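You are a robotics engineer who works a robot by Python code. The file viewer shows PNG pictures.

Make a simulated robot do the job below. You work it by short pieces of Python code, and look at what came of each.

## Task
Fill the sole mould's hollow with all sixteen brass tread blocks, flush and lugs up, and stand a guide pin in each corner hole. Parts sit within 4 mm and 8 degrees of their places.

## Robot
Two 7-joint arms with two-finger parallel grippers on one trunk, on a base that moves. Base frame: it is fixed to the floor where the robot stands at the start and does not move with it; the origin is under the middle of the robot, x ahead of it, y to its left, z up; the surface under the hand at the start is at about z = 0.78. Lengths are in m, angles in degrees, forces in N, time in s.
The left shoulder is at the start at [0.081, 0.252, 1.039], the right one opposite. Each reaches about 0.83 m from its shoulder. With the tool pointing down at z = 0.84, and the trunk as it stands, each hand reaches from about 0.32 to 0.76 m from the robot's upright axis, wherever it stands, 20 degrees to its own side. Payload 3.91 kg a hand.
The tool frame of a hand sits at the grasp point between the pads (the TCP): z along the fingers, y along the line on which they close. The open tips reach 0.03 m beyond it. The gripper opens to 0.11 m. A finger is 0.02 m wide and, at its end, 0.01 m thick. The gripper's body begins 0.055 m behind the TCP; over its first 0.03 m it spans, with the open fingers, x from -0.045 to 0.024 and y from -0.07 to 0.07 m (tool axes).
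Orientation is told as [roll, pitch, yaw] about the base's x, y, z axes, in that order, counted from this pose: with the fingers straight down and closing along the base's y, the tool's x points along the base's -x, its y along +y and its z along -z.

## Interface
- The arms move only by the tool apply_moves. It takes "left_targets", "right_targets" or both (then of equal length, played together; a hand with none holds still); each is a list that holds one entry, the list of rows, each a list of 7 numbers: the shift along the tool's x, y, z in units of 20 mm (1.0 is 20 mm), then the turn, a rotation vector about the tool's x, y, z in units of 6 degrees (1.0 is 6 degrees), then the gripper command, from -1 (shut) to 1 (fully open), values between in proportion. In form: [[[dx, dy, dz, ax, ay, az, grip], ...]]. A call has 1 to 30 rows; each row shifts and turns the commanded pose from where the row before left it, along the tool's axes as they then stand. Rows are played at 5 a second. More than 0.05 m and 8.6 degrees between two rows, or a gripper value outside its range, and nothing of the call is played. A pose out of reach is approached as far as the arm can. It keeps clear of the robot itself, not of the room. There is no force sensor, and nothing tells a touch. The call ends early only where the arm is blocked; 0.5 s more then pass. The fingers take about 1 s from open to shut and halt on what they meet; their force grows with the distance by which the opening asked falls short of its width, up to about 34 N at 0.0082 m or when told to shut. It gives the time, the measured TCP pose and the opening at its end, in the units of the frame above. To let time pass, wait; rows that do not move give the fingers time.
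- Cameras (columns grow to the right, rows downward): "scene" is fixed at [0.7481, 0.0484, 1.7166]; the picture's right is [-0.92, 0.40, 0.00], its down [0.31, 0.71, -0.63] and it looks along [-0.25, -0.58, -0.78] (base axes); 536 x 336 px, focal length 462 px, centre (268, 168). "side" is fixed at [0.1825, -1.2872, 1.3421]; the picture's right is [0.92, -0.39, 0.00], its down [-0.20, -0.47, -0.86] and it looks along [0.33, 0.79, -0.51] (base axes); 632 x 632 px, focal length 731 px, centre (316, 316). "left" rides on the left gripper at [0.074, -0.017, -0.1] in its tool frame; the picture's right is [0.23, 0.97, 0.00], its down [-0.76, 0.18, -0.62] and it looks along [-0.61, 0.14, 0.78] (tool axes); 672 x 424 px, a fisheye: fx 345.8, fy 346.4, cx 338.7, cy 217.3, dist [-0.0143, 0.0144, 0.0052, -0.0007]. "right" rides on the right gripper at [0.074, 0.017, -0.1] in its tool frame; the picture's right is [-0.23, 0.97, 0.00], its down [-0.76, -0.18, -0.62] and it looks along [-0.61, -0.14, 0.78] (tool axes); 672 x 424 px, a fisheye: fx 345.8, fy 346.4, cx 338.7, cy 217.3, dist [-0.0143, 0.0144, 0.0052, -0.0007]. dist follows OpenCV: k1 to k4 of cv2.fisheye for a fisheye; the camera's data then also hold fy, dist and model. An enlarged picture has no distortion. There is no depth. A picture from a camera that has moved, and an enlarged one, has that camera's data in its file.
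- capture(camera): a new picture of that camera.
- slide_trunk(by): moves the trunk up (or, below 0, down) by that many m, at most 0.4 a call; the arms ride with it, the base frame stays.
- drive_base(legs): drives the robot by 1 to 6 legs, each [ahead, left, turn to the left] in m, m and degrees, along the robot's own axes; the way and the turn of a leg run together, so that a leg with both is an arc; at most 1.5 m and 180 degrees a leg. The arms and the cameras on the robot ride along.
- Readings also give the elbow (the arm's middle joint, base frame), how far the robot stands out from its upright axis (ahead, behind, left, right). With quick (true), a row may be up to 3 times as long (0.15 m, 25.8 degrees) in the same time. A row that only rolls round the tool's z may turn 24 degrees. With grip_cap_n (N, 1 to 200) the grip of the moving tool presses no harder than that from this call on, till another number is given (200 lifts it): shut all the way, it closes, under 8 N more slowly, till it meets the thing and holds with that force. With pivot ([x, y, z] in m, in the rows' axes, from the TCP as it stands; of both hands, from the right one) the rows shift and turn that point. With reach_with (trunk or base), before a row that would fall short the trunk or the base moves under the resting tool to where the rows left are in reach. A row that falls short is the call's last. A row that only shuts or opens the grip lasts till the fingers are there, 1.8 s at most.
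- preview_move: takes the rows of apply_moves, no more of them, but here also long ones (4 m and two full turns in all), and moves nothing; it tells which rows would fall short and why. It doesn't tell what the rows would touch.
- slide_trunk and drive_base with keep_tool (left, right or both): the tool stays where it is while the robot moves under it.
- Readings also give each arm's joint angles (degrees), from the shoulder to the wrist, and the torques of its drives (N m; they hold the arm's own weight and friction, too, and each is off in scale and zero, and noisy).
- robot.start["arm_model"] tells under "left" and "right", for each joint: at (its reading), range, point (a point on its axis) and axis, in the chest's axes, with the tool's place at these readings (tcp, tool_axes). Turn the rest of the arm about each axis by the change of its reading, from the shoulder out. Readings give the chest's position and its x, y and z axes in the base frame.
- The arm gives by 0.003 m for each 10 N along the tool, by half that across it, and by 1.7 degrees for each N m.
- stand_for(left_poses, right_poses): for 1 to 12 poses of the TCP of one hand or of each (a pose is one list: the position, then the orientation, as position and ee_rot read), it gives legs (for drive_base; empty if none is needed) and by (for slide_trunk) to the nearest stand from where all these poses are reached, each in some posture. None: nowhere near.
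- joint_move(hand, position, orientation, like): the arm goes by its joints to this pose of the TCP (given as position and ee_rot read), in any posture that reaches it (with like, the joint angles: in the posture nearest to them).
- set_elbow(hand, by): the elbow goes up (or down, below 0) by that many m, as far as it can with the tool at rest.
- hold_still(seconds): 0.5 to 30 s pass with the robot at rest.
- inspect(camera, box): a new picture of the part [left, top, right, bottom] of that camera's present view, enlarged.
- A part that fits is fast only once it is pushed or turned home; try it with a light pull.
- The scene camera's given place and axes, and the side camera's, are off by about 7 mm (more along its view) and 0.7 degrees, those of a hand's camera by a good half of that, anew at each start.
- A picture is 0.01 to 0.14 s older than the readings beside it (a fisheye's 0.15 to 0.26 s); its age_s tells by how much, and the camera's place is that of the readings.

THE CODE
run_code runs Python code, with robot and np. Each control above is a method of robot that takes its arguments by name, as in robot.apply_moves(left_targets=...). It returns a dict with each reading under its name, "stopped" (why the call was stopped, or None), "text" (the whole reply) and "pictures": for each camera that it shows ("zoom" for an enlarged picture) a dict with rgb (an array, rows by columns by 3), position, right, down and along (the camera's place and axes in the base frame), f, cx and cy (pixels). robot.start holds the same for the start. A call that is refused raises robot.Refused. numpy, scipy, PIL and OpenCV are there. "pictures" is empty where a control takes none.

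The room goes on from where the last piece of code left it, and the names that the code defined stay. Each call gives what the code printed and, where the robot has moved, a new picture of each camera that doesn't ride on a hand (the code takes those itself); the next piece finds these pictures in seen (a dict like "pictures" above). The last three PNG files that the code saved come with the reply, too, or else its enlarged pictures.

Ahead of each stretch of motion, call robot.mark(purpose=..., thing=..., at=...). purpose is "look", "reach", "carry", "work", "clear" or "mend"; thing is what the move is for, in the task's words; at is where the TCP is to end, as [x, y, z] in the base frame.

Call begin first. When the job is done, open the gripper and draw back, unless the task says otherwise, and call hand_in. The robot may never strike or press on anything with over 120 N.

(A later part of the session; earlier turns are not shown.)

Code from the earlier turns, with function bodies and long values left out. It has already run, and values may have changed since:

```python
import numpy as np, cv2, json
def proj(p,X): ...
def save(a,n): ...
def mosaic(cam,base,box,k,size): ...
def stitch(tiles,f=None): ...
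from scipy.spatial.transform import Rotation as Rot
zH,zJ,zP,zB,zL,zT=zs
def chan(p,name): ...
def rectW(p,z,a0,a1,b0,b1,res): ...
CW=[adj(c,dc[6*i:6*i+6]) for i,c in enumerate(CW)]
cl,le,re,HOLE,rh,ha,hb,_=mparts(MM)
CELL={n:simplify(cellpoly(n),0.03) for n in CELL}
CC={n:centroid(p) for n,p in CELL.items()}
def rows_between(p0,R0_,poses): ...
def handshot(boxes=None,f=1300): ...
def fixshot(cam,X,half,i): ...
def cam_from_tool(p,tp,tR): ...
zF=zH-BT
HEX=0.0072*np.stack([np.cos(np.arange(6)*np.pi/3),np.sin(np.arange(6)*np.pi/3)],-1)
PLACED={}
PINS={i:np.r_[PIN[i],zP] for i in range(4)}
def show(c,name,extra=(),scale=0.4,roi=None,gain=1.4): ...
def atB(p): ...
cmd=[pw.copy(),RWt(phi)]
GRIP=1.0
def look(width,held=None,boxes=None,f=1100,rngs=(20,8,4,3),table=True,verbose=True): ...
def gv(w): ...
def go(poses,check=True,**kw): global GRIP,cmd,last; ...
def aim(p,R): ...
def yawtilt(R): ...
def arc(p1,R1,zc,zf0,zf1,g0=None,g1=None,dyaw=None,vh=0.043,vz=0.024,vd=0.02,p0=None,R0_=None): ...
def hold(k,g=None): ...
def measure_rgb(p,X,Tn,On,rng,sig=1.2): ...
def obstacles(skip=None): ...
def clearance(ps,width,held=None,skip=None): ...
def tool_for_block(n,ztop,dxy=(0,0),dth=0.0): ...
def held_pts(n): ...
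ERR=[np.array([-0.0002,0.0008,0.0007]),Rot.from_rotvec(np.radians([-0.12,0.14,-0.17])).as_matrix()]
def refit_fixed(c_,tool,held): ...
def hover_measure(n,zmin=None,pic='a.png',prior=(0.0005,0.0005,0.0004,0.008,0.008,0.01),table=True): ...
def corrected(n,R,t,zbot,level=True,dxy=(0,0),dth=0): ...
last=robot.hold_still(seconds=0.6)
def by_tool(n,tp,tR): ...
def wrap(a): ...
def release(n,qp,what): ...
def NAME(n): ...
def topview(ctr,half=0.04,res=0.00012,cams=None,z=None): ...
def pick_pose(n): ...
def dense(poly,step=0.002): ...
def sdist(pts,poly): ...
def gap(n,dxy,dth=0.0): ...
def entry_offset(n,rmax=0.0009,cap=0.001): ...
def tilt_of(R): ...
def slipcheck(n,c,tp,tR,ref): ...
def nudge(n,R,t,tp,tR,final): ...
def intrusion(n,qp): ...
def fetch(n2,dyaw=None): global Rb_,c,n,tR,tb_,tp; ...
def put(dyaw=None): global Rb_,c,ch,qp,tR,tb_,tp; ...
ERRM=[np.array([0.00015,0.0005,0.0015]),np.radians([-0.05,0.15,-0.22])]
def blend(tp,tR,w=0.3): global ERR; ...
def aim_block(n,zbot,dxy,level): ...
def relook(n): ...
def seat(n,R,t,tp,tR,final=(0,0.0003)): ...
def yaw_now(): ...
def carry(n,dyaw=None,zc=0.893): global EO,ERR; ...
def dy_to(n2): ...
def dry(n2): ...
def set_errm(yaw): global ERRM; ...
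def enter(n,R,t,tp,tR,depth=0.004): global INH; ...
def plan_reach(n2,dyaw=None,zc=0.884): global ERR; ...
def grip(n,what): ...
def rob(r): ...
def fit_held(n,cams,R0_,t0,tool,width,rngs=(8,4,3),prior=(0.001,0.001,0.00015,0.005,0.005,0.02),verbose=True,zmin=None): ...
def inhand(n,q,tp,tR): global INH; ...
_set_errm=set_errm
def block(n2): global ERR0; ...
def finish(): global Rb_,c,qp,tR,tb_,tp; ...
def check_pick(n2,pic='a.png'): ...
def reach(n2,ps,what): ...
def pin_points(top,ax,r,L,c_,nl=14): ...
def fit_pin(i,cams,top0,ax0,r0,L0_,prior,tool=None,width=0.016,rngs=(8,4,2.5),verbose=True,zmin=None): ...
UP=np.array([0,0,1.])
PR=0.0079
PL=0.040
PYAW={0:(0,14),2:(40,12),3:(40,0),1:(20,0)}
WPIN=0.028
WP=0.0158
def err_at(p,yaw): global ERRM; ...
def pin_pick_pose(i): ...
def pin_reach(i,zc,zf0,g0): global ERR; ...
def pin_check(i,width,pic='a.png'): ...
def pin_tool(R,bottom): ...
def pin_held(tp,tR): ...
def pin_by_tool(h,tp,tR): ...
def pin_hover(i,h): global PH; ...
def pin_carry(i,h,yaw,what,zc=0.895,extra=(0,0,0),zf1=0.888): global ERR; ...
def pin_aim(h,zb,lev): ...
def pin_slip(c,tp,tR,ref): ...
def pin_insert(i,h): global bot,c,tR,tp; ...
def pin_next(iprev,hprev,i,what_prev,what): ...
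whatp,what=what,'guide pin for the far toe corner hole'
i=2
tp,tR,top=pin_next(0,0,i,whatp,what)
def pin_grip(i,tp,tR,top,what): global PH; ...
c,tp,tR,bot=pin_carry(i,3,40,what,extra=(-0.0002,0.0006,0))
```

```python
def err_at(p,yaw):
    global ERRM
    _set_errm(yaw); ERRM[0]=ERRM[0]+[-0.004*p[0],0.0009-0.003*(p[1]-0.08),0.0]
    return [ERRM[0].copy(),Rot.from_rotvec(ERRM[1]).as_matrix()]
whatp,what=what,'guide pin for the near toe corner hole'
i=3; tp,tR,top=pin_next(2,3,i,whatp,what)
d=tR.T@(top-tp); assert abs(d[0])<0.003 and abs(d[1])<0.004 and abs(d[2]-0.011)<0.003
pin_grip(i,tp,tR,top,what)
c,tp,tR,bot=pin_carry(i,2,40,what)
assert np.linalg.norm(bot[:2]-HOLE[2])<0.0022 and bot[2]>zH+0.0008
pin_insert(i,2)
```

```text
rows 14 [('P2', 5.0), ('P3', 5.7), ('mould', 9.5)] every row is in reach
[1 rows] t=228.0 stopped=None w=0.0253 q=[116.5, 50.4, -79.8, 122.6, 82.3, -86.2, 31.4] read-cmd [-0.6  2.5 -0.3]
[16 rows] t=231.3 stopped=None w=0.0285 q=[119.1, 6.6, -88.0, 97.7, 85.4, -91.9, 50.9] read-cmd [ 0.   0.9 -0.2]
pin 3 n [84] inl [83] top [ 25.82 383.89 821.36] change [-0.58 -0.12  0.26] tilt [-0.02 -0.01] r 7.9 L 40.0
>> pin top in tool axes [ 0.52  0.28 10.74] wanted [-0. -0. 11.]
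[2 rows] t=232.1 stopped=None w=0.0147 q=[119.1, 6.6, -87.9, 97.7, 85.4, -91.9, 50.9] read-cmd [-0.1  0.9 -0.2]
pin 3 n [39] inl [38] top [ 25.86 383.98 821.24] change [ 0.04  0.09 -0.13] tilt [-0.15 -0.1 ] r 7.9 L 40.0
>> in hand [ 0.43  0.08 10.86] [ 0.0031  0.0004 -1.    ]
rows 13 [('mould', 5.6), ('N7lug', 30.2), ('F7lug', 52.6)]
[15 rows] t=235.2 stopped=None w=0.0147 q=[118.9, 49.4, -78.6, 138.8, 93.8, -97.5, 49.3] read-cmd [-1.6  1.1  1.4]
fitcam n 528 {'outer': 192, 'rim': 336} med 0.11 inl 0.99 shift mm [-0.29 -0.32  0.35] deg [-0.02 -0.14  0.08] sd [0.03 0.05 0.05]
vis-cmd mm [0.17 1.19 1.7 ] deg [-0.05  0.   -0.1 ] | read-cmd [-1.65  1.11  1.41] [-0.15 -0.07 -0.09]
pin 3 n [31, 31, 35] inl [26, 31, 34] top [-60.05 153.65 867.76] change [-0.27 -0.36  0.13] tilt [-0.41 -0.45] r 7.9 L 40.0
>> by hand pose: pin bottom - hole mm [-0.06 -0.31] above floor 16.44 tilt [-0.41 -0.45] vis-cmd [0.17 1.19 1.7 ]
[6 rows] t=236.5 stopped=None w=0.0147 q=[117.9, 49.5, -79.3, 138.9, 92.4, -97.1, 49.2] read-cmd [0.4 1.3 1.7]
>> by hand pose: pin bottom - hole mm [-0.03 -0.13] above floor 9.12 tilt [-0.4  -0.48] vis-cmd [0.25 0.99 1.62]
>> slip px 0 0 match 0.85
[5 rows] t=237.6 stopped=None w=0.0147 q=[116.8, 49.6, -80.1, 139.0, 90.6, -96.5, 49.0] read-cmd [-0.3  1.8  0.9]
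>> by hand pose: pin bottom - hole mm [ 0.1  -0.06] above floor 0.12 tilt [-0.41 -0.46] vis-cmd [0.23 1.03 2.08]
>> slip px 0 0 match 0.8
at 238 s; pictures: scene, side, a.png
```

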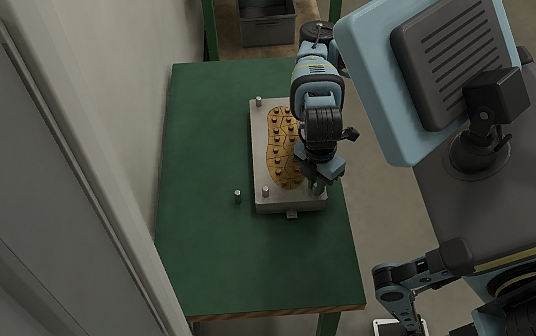

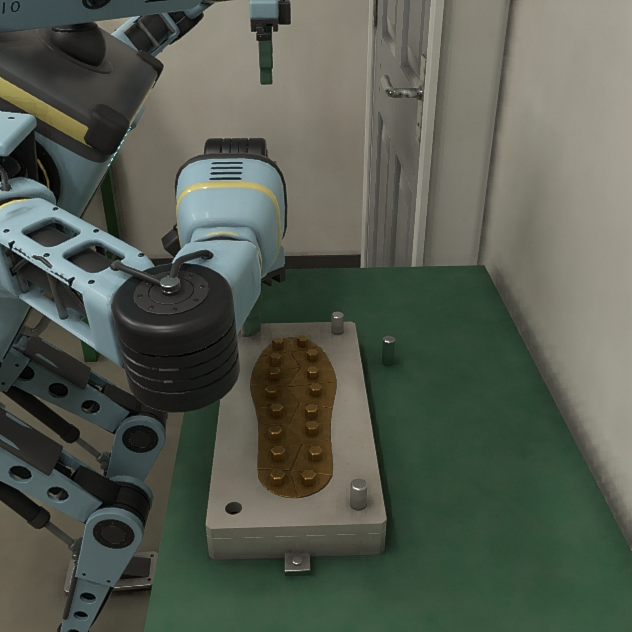

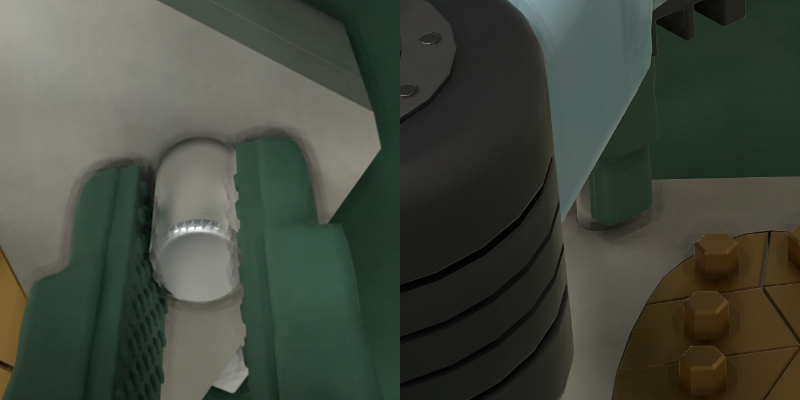

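```python
def pin_reach(i,zc,zf0,g0):
    global ERR
    ERR=err_at(PINS[i],PYAW[i][0]); p1,R1=aim(*pin_pick_pose(i))
    ps=arc(p1+[0,0,0.003],R1,0.905,zf0,0.893,g0=g0,g1=gv(WPIN),vz=0.018,vd=0.018)+[(p1,R1,gv(WPIN))]
    cl_=clearance(ps[1:],WPIN); print('rows',len(ps),cl_); assert all(d>(12 if k=='P2' else 4) for k,d in cl_)
    return ps
whatp,what=what,'guide pin for the near heel corner hole'
i=1; tp,tR,top=pin_next(3,2,i,whatp,what)
d=tR.T@(top-tp); assert abs(d[0])<0.003 and abs(d[1])<0.004 and abs(d[2]-0.011)<0.003
pin_grip(i,tp,tR,top,what)
c,tp,tR,bot=pin_carry(i,1,20,what,zc=0.90,extra=(-0.0004,0.0003,0),zf1=0.892)
assert np.linalg.norm(bot[:2]-HOLE[1])<0.0022 and bot[2]>zH+0.0008
pin_insert(i,1)
```

```text
rows 14 [('P1', 4.9), ('P3', 5.5), ('mould', 11.6)]
[1 rows] t=238.2 stopped=None w=0.0259 q=[116.9, 49.2, -80.3, 138.9, 90.7, -97.0, 49.3] read-cmd [-0.4  2.   0.9]
[16 rows] t=241.5 stopped=None w=0.0277 q=[116.9, 40.0, -83.6, 99.1, 85.0, -92.7, 38.6] read-cmd [-0.5  2.1  0.3]
pin 1 n [69] inl [59] top [126.07 139.13 820.59] change [-0.3  -0.72 -0.51] tilt [-0.02  0.01] r 7.9 L 40.0
>> pin top in tool axes [ 0.52 -0.57 11.51] wanted [-0. -0. 11.]
[2 rows] t=242.3 stopped=None w=0.0148 q=[116.9, 40.0, -83.6, 99.1, 85.0, -92.7, 38.6] read-cmd [-0.4  2.1  0.5]
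pin 1 n [37] inl [32] top [126.05 138.95 820.55] change [-0.02 -0.18 -0.04] tilt [-0.08  0.04] r 7.9 L 40.0
>> in hand [ 0.6   0.08 11.55] [ 0.0011  0.0012 -1.    ]
rows 15 [('mould', 5.6), ('F3lug', 13.4), ('F2lug', 13.4)]
[17 rows] t=245.8 stopped=None w=0.0148 q=[114.9, 99.4, -76.1, 122.3, 93.9, -93.3, 3.1] read-cmd [-2.3  0.5  1.1]
fitcam n 439 {'outer': 172, 'rim': 267} med 0.12 inl 1.0 shift mm [-1.08  0.38  0.47] deg [-0.18 -0.26  0.09] sd [0.12 0.12 0.21]
vis-cmd mm [-0.57  2.75  2.  ] deg [-0.21 -0.12 -0.09] | read-cmd [-2.26  0.46  1.12] [-0.1  -0.16  0.1 ]
pin 1 n [38, 19, 38] inl [35, 19, 34] top [ -60.61 -154.46  868.1 ] change [-0.34 -0.34  0.18] tilt [-0.69 -0.07] r 7.9 L 40.0
>> by hand pose: pin bottom - hole mm [-0.43 -0.14] above floor 16.78 tilt [-0.69 -0.07] vis-cmd [-0.57  2.75  2.  ]
[6 rows] t=247.1 stopped=None w=0.0148 q=[114.0, 99.0, -76.8, 122.0, 93.3, -92.5, 3.2] read-cmd [-0.6  0.5  0.7]
>> by hand pose: pin bottom - hole mm [0.06 0.34] above floor 9.07 tilt [-0.15 -0.12] vis-cmd [0.11 3.06 1.75]
>> slip px 0 0 match 0.93
[5 rows] t=248.2 stopped=None w=0.0148 q=[113.0, 99.1, -77.6, 122.1, 92.5, -90.9, 3.1] read-cmd [-0.5 -0.1 -0.5]
>> by hand pose: pin bottom - hole mm [ 0.09 -0.32] above floor 0.06 tilt [-0.29 -0.1 ] vis-cmd [0.03 2.57 2.09]
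>> slip px 0 0 match 0.85
at 248 s; pictures: scene, side, a.png
```

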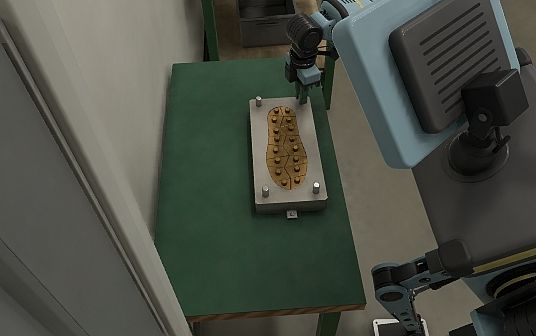

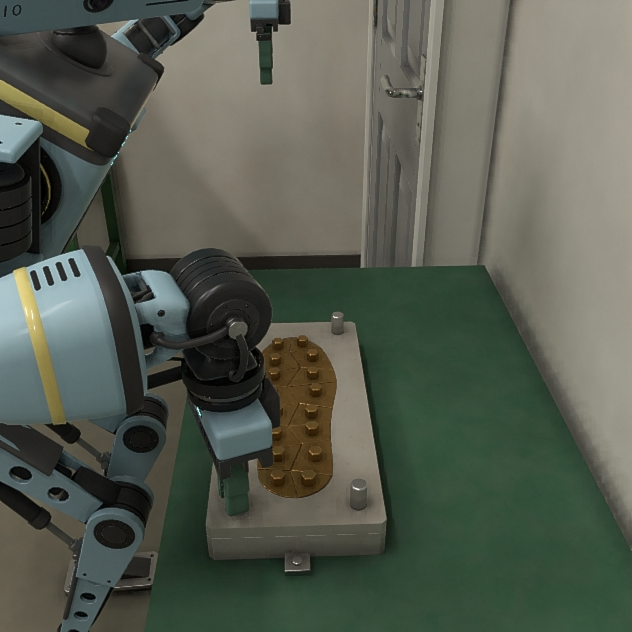

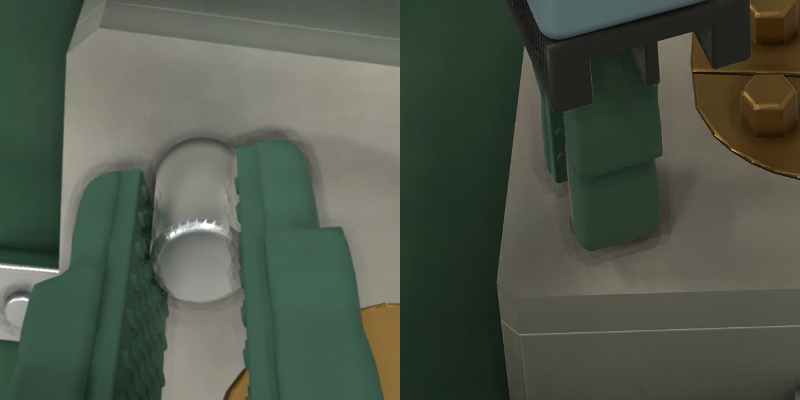

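```python
PINS[1]=np.r_[HOLE[1],zF+PL]
p1=np.array([-0.15,-0.18,0.99])
ps=arc(p1,cmd[1].copy(),0.99,0.895,0.9899,g0=gv(0.026),g1=1.0,vz=0.025)
while np.linalg.norm(ps[-2][0]-p1)<1e-5: ps=ps[:-1]
print(len(ps),np.array([np.r_[p[0],p[2]] for p in ps]).round(3))
t=robot.preview_move(right_targets=[rows_between(cmd[0],cmd[1],ps)])['text']; print(t); assert 'every row' in t
robot.mark(purpose='clear',thing=what,at=atB(p1))
go(hold(1,gv(0.026)),check=False); go(ps+[ps[-1]])
def big(cam,i,box,size):
    p=stitch(mosaic(cam,None,box,6,size)); q=dict(CW[i]); q.update(f=p['f'],cx=p['cx'],cy=p['cy'],rgb=p['rgb'],cache={}); return q
FS=big('scene',0,[243,88,335,215],(536,336)); FD=big('side',1,[200,300,395,565],(632,632))
save(np.clip(FS['rgb']*1.2,0,255).astype(np.uint8),'a.png'); save(cv2.resize(np.clip(FD['rgb']*1.3,0,255).astype(np.uint8),None,fx=0.75,fy=0.75,interpolation=cv2.INTER_AREA),'b.png')
```

```text
8 [[-0.059 -0.157  0.871 -0.527]
 [-0.059 -0.157  0.895 -0.527]
 [-0.065 -0.158  0.919  1.   ]
 [-0.082 -0.163  0.944  1.   ]
 [-0.104 -0.168  0.969  1.   ]
 [-0.126 -0.174  0.988  1.   ]
 [-0.144 -0.178  0.99   1.   ]
 [-0.15  -0.18   0.99   1.   ]]
every row is in reach
[1 rows] t=248.8 stopped=None w=0.0259 q=[113.0, 99.1, -77.6, 122.1, 92.5, -90.9, 3.1] read-cmd [-0.4 -0.  -0.5]
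[9 rows] t=250.9 stopped=None w=0.1102 q=[117.2, 112.2, -57.1, 125.2, 108.4, -110.5, -3.0] read-cmd [-0.2  2.3 -1. ]
at 251 s; pictures: scene, side, a.png, b.png
```

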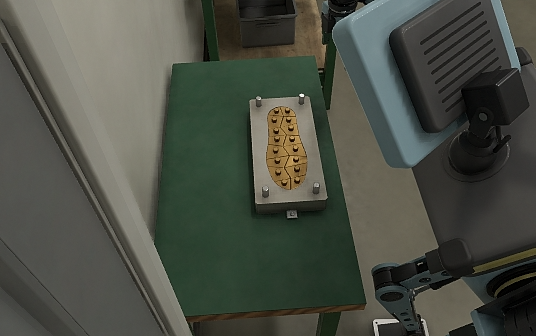

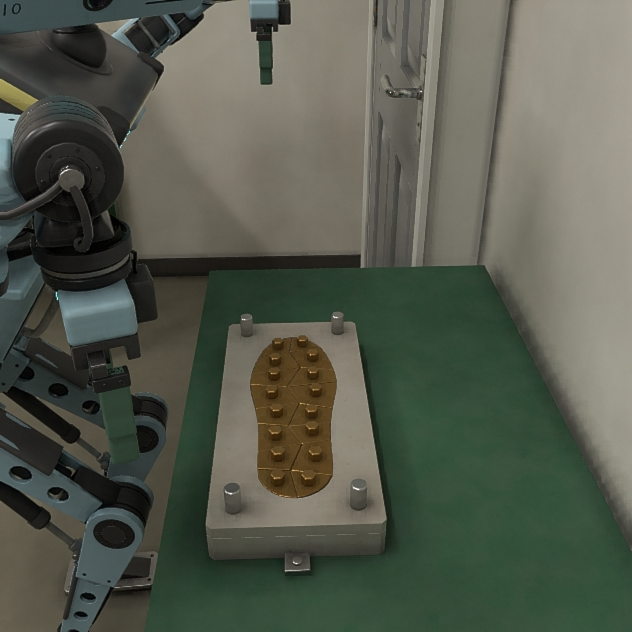

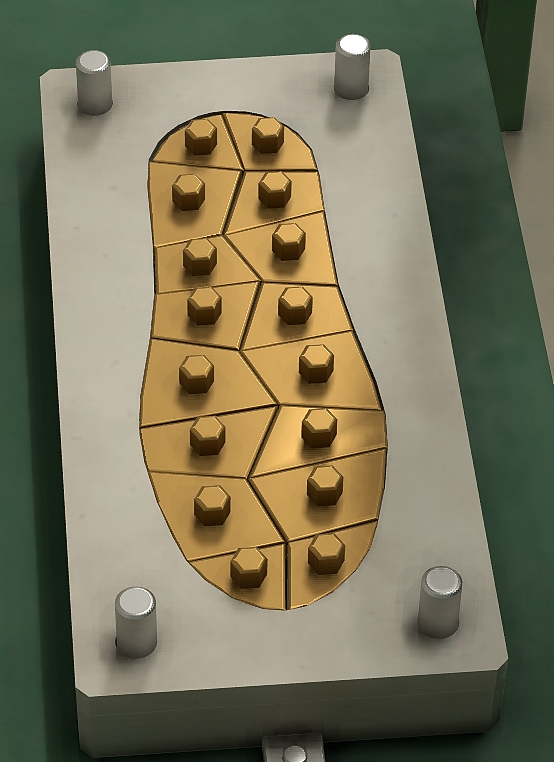

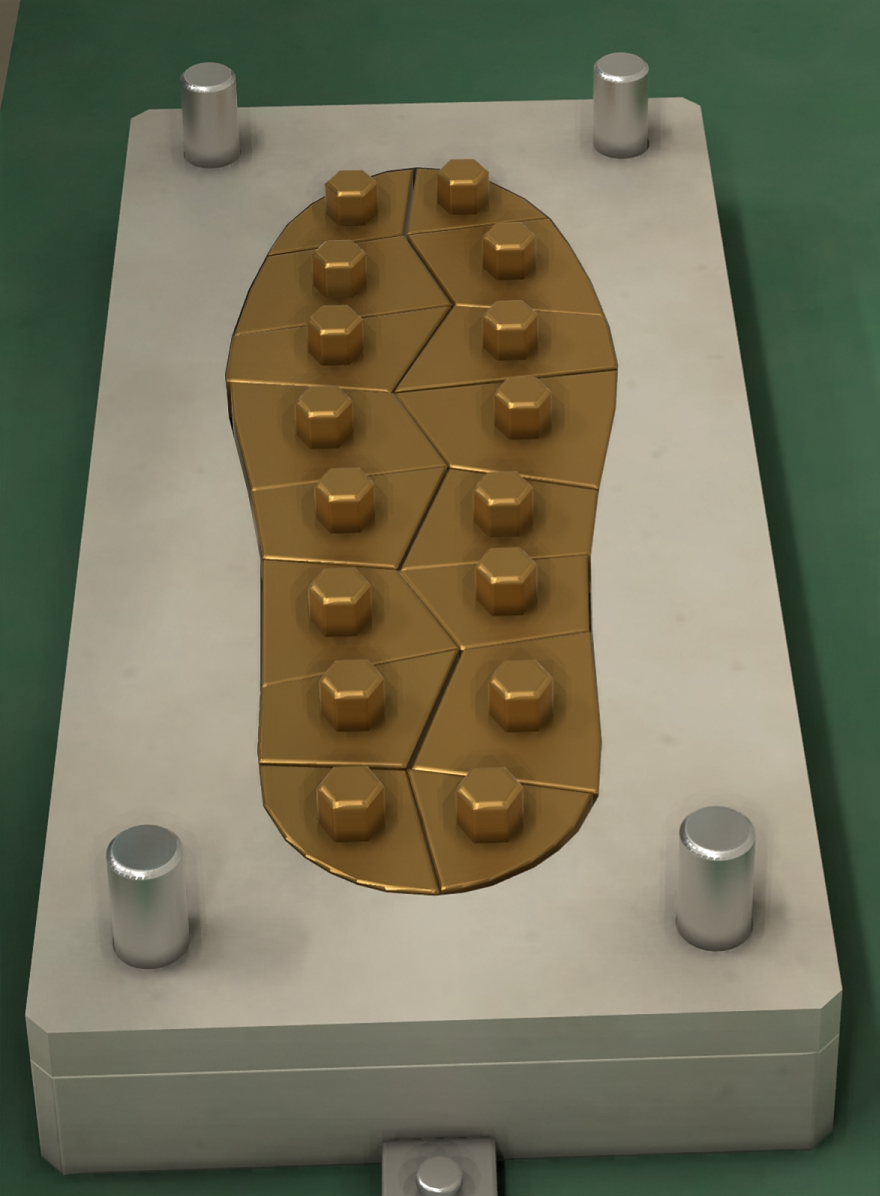

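```python
for i_,p_ in PINS.items(): 
    top,ax,_,_,_=fit_pin(i_,[FS,FD],p_,UP,PR,PL,(0.002,0.002,0.002,0.03,0.03,1e-6,1e-6),rngs=(12,6,3),zmin=zH+0.001)
ims=[]
for c_ in (FD,FS):
    res_=0.00028; im=np.clip(rectW(c_,zH+0.0102,-0.06,0.06,-0.155,0.155,res_)*1.3,0,255).astype(np.uint8).copy()
    for k in CELL:
        p=HEX+CC[k]; qq=np.stack([(p[:,0]+0.06)/res_-.5,(0.155-p[:,1])/res_-.5],-1)
        cv2.polylines(im,[np.round(qq*16).astype(np.int32)],True,(0,255,255),1,cv2.LINE_AA,4)
    ims.append(im)
save(np.concatenate(ims,1),'a.png')
print({k:(((q[:2]-CC[k])*1000).round(1).tolist(),round(float(np.degrees(q[2])),1)) for k,q in PLACED.items()})
```

```text
pin 0 n [47, 42] inl [47, 36] top [  59.71 -153.89  850.88] change [ 0.03  0.41 -0.45] tilt [0.19 0.33] r 7.9 L 40.0
pin 2 n [49, 44] inl [44, 43] top [ 59.4  155.18 850.65] change [-0.3   0.94 -0.68] tilt [-0.04 -0.09] r 7.9 L 40.0
pin 3 n [49, 48] inl [44, 44] top [-59.57 154.98 850.63] change [ 0.13  0.71 -0.7 ] tilt [0.27 0.7 ] r 7.9 L 40.0
pin 1 n [49, 43] inl [49, 38] top [ -59.68 -154.21  850.73] change [ 0.02  0.06 -0.6 ] tilt [-0.15  0.49] r 7.9 L 40.0
{'F7': ([0.4, 0.2], 0.0), 'N7': ([-0.3, 0.2], -0.2), 'F6': ([0.1, 0.0], -0.3), 'N6': ([-0.0, 0.2], 0.2), 'F5': ([0.1, 0.7], 0.1), 'N5': ([-0.0, 0.4], 0.2), 'F4': ([0.5, 0.1], -0.1), 'N4': ([0.8, -0.2], -0.2), 'F3': ([0.4, -0.1], 0.2), 'N3': ([0.4, 0.9], -0.2), 'F2': ([-0.4, 0.5], -0.0), 'N2': ([0.1, 0.6], -0.1), 'F1': ([0.4, 1.1], 0.0), 'N1': ([-0.2, 0.6], 0.2), 'N0': ([-0.1, 1.0], 0.2), 'F0': ([-0.4, 1.4], 0.2)}
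at 251 s; pictures: a.png
```

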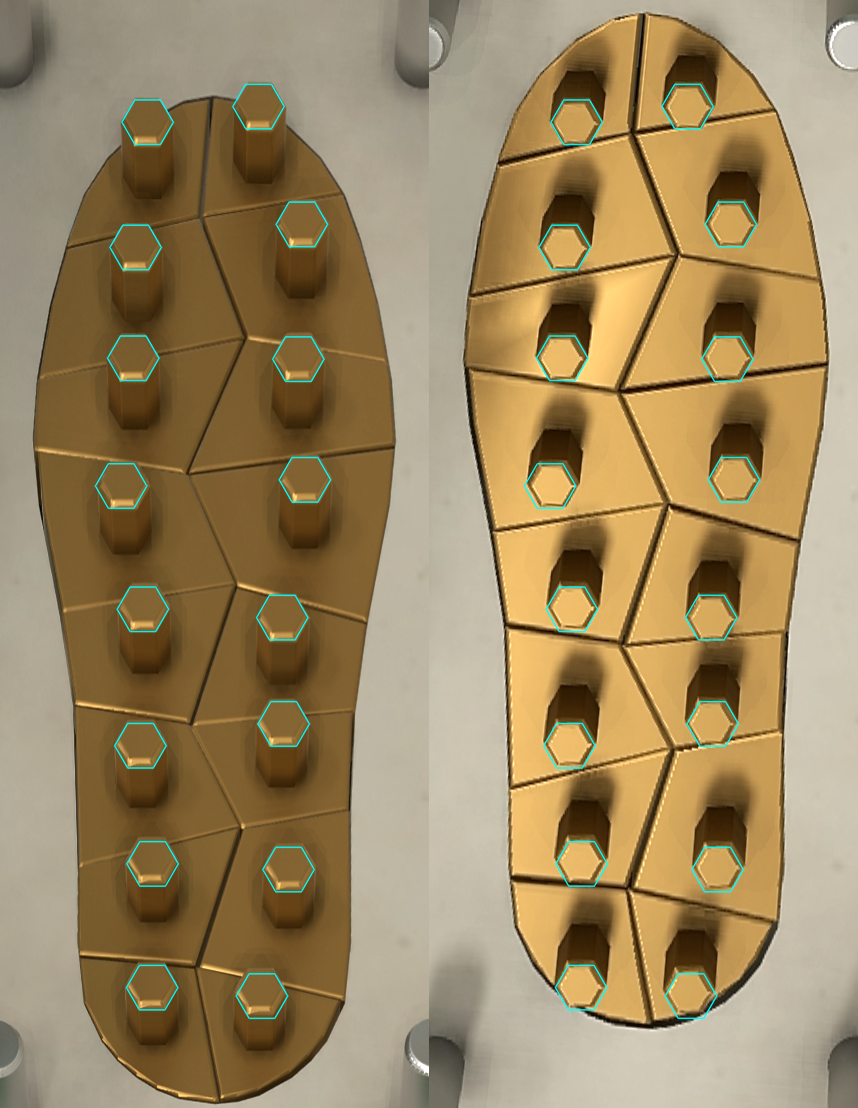

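Request:
hand_in()

```text
Handed in.
```

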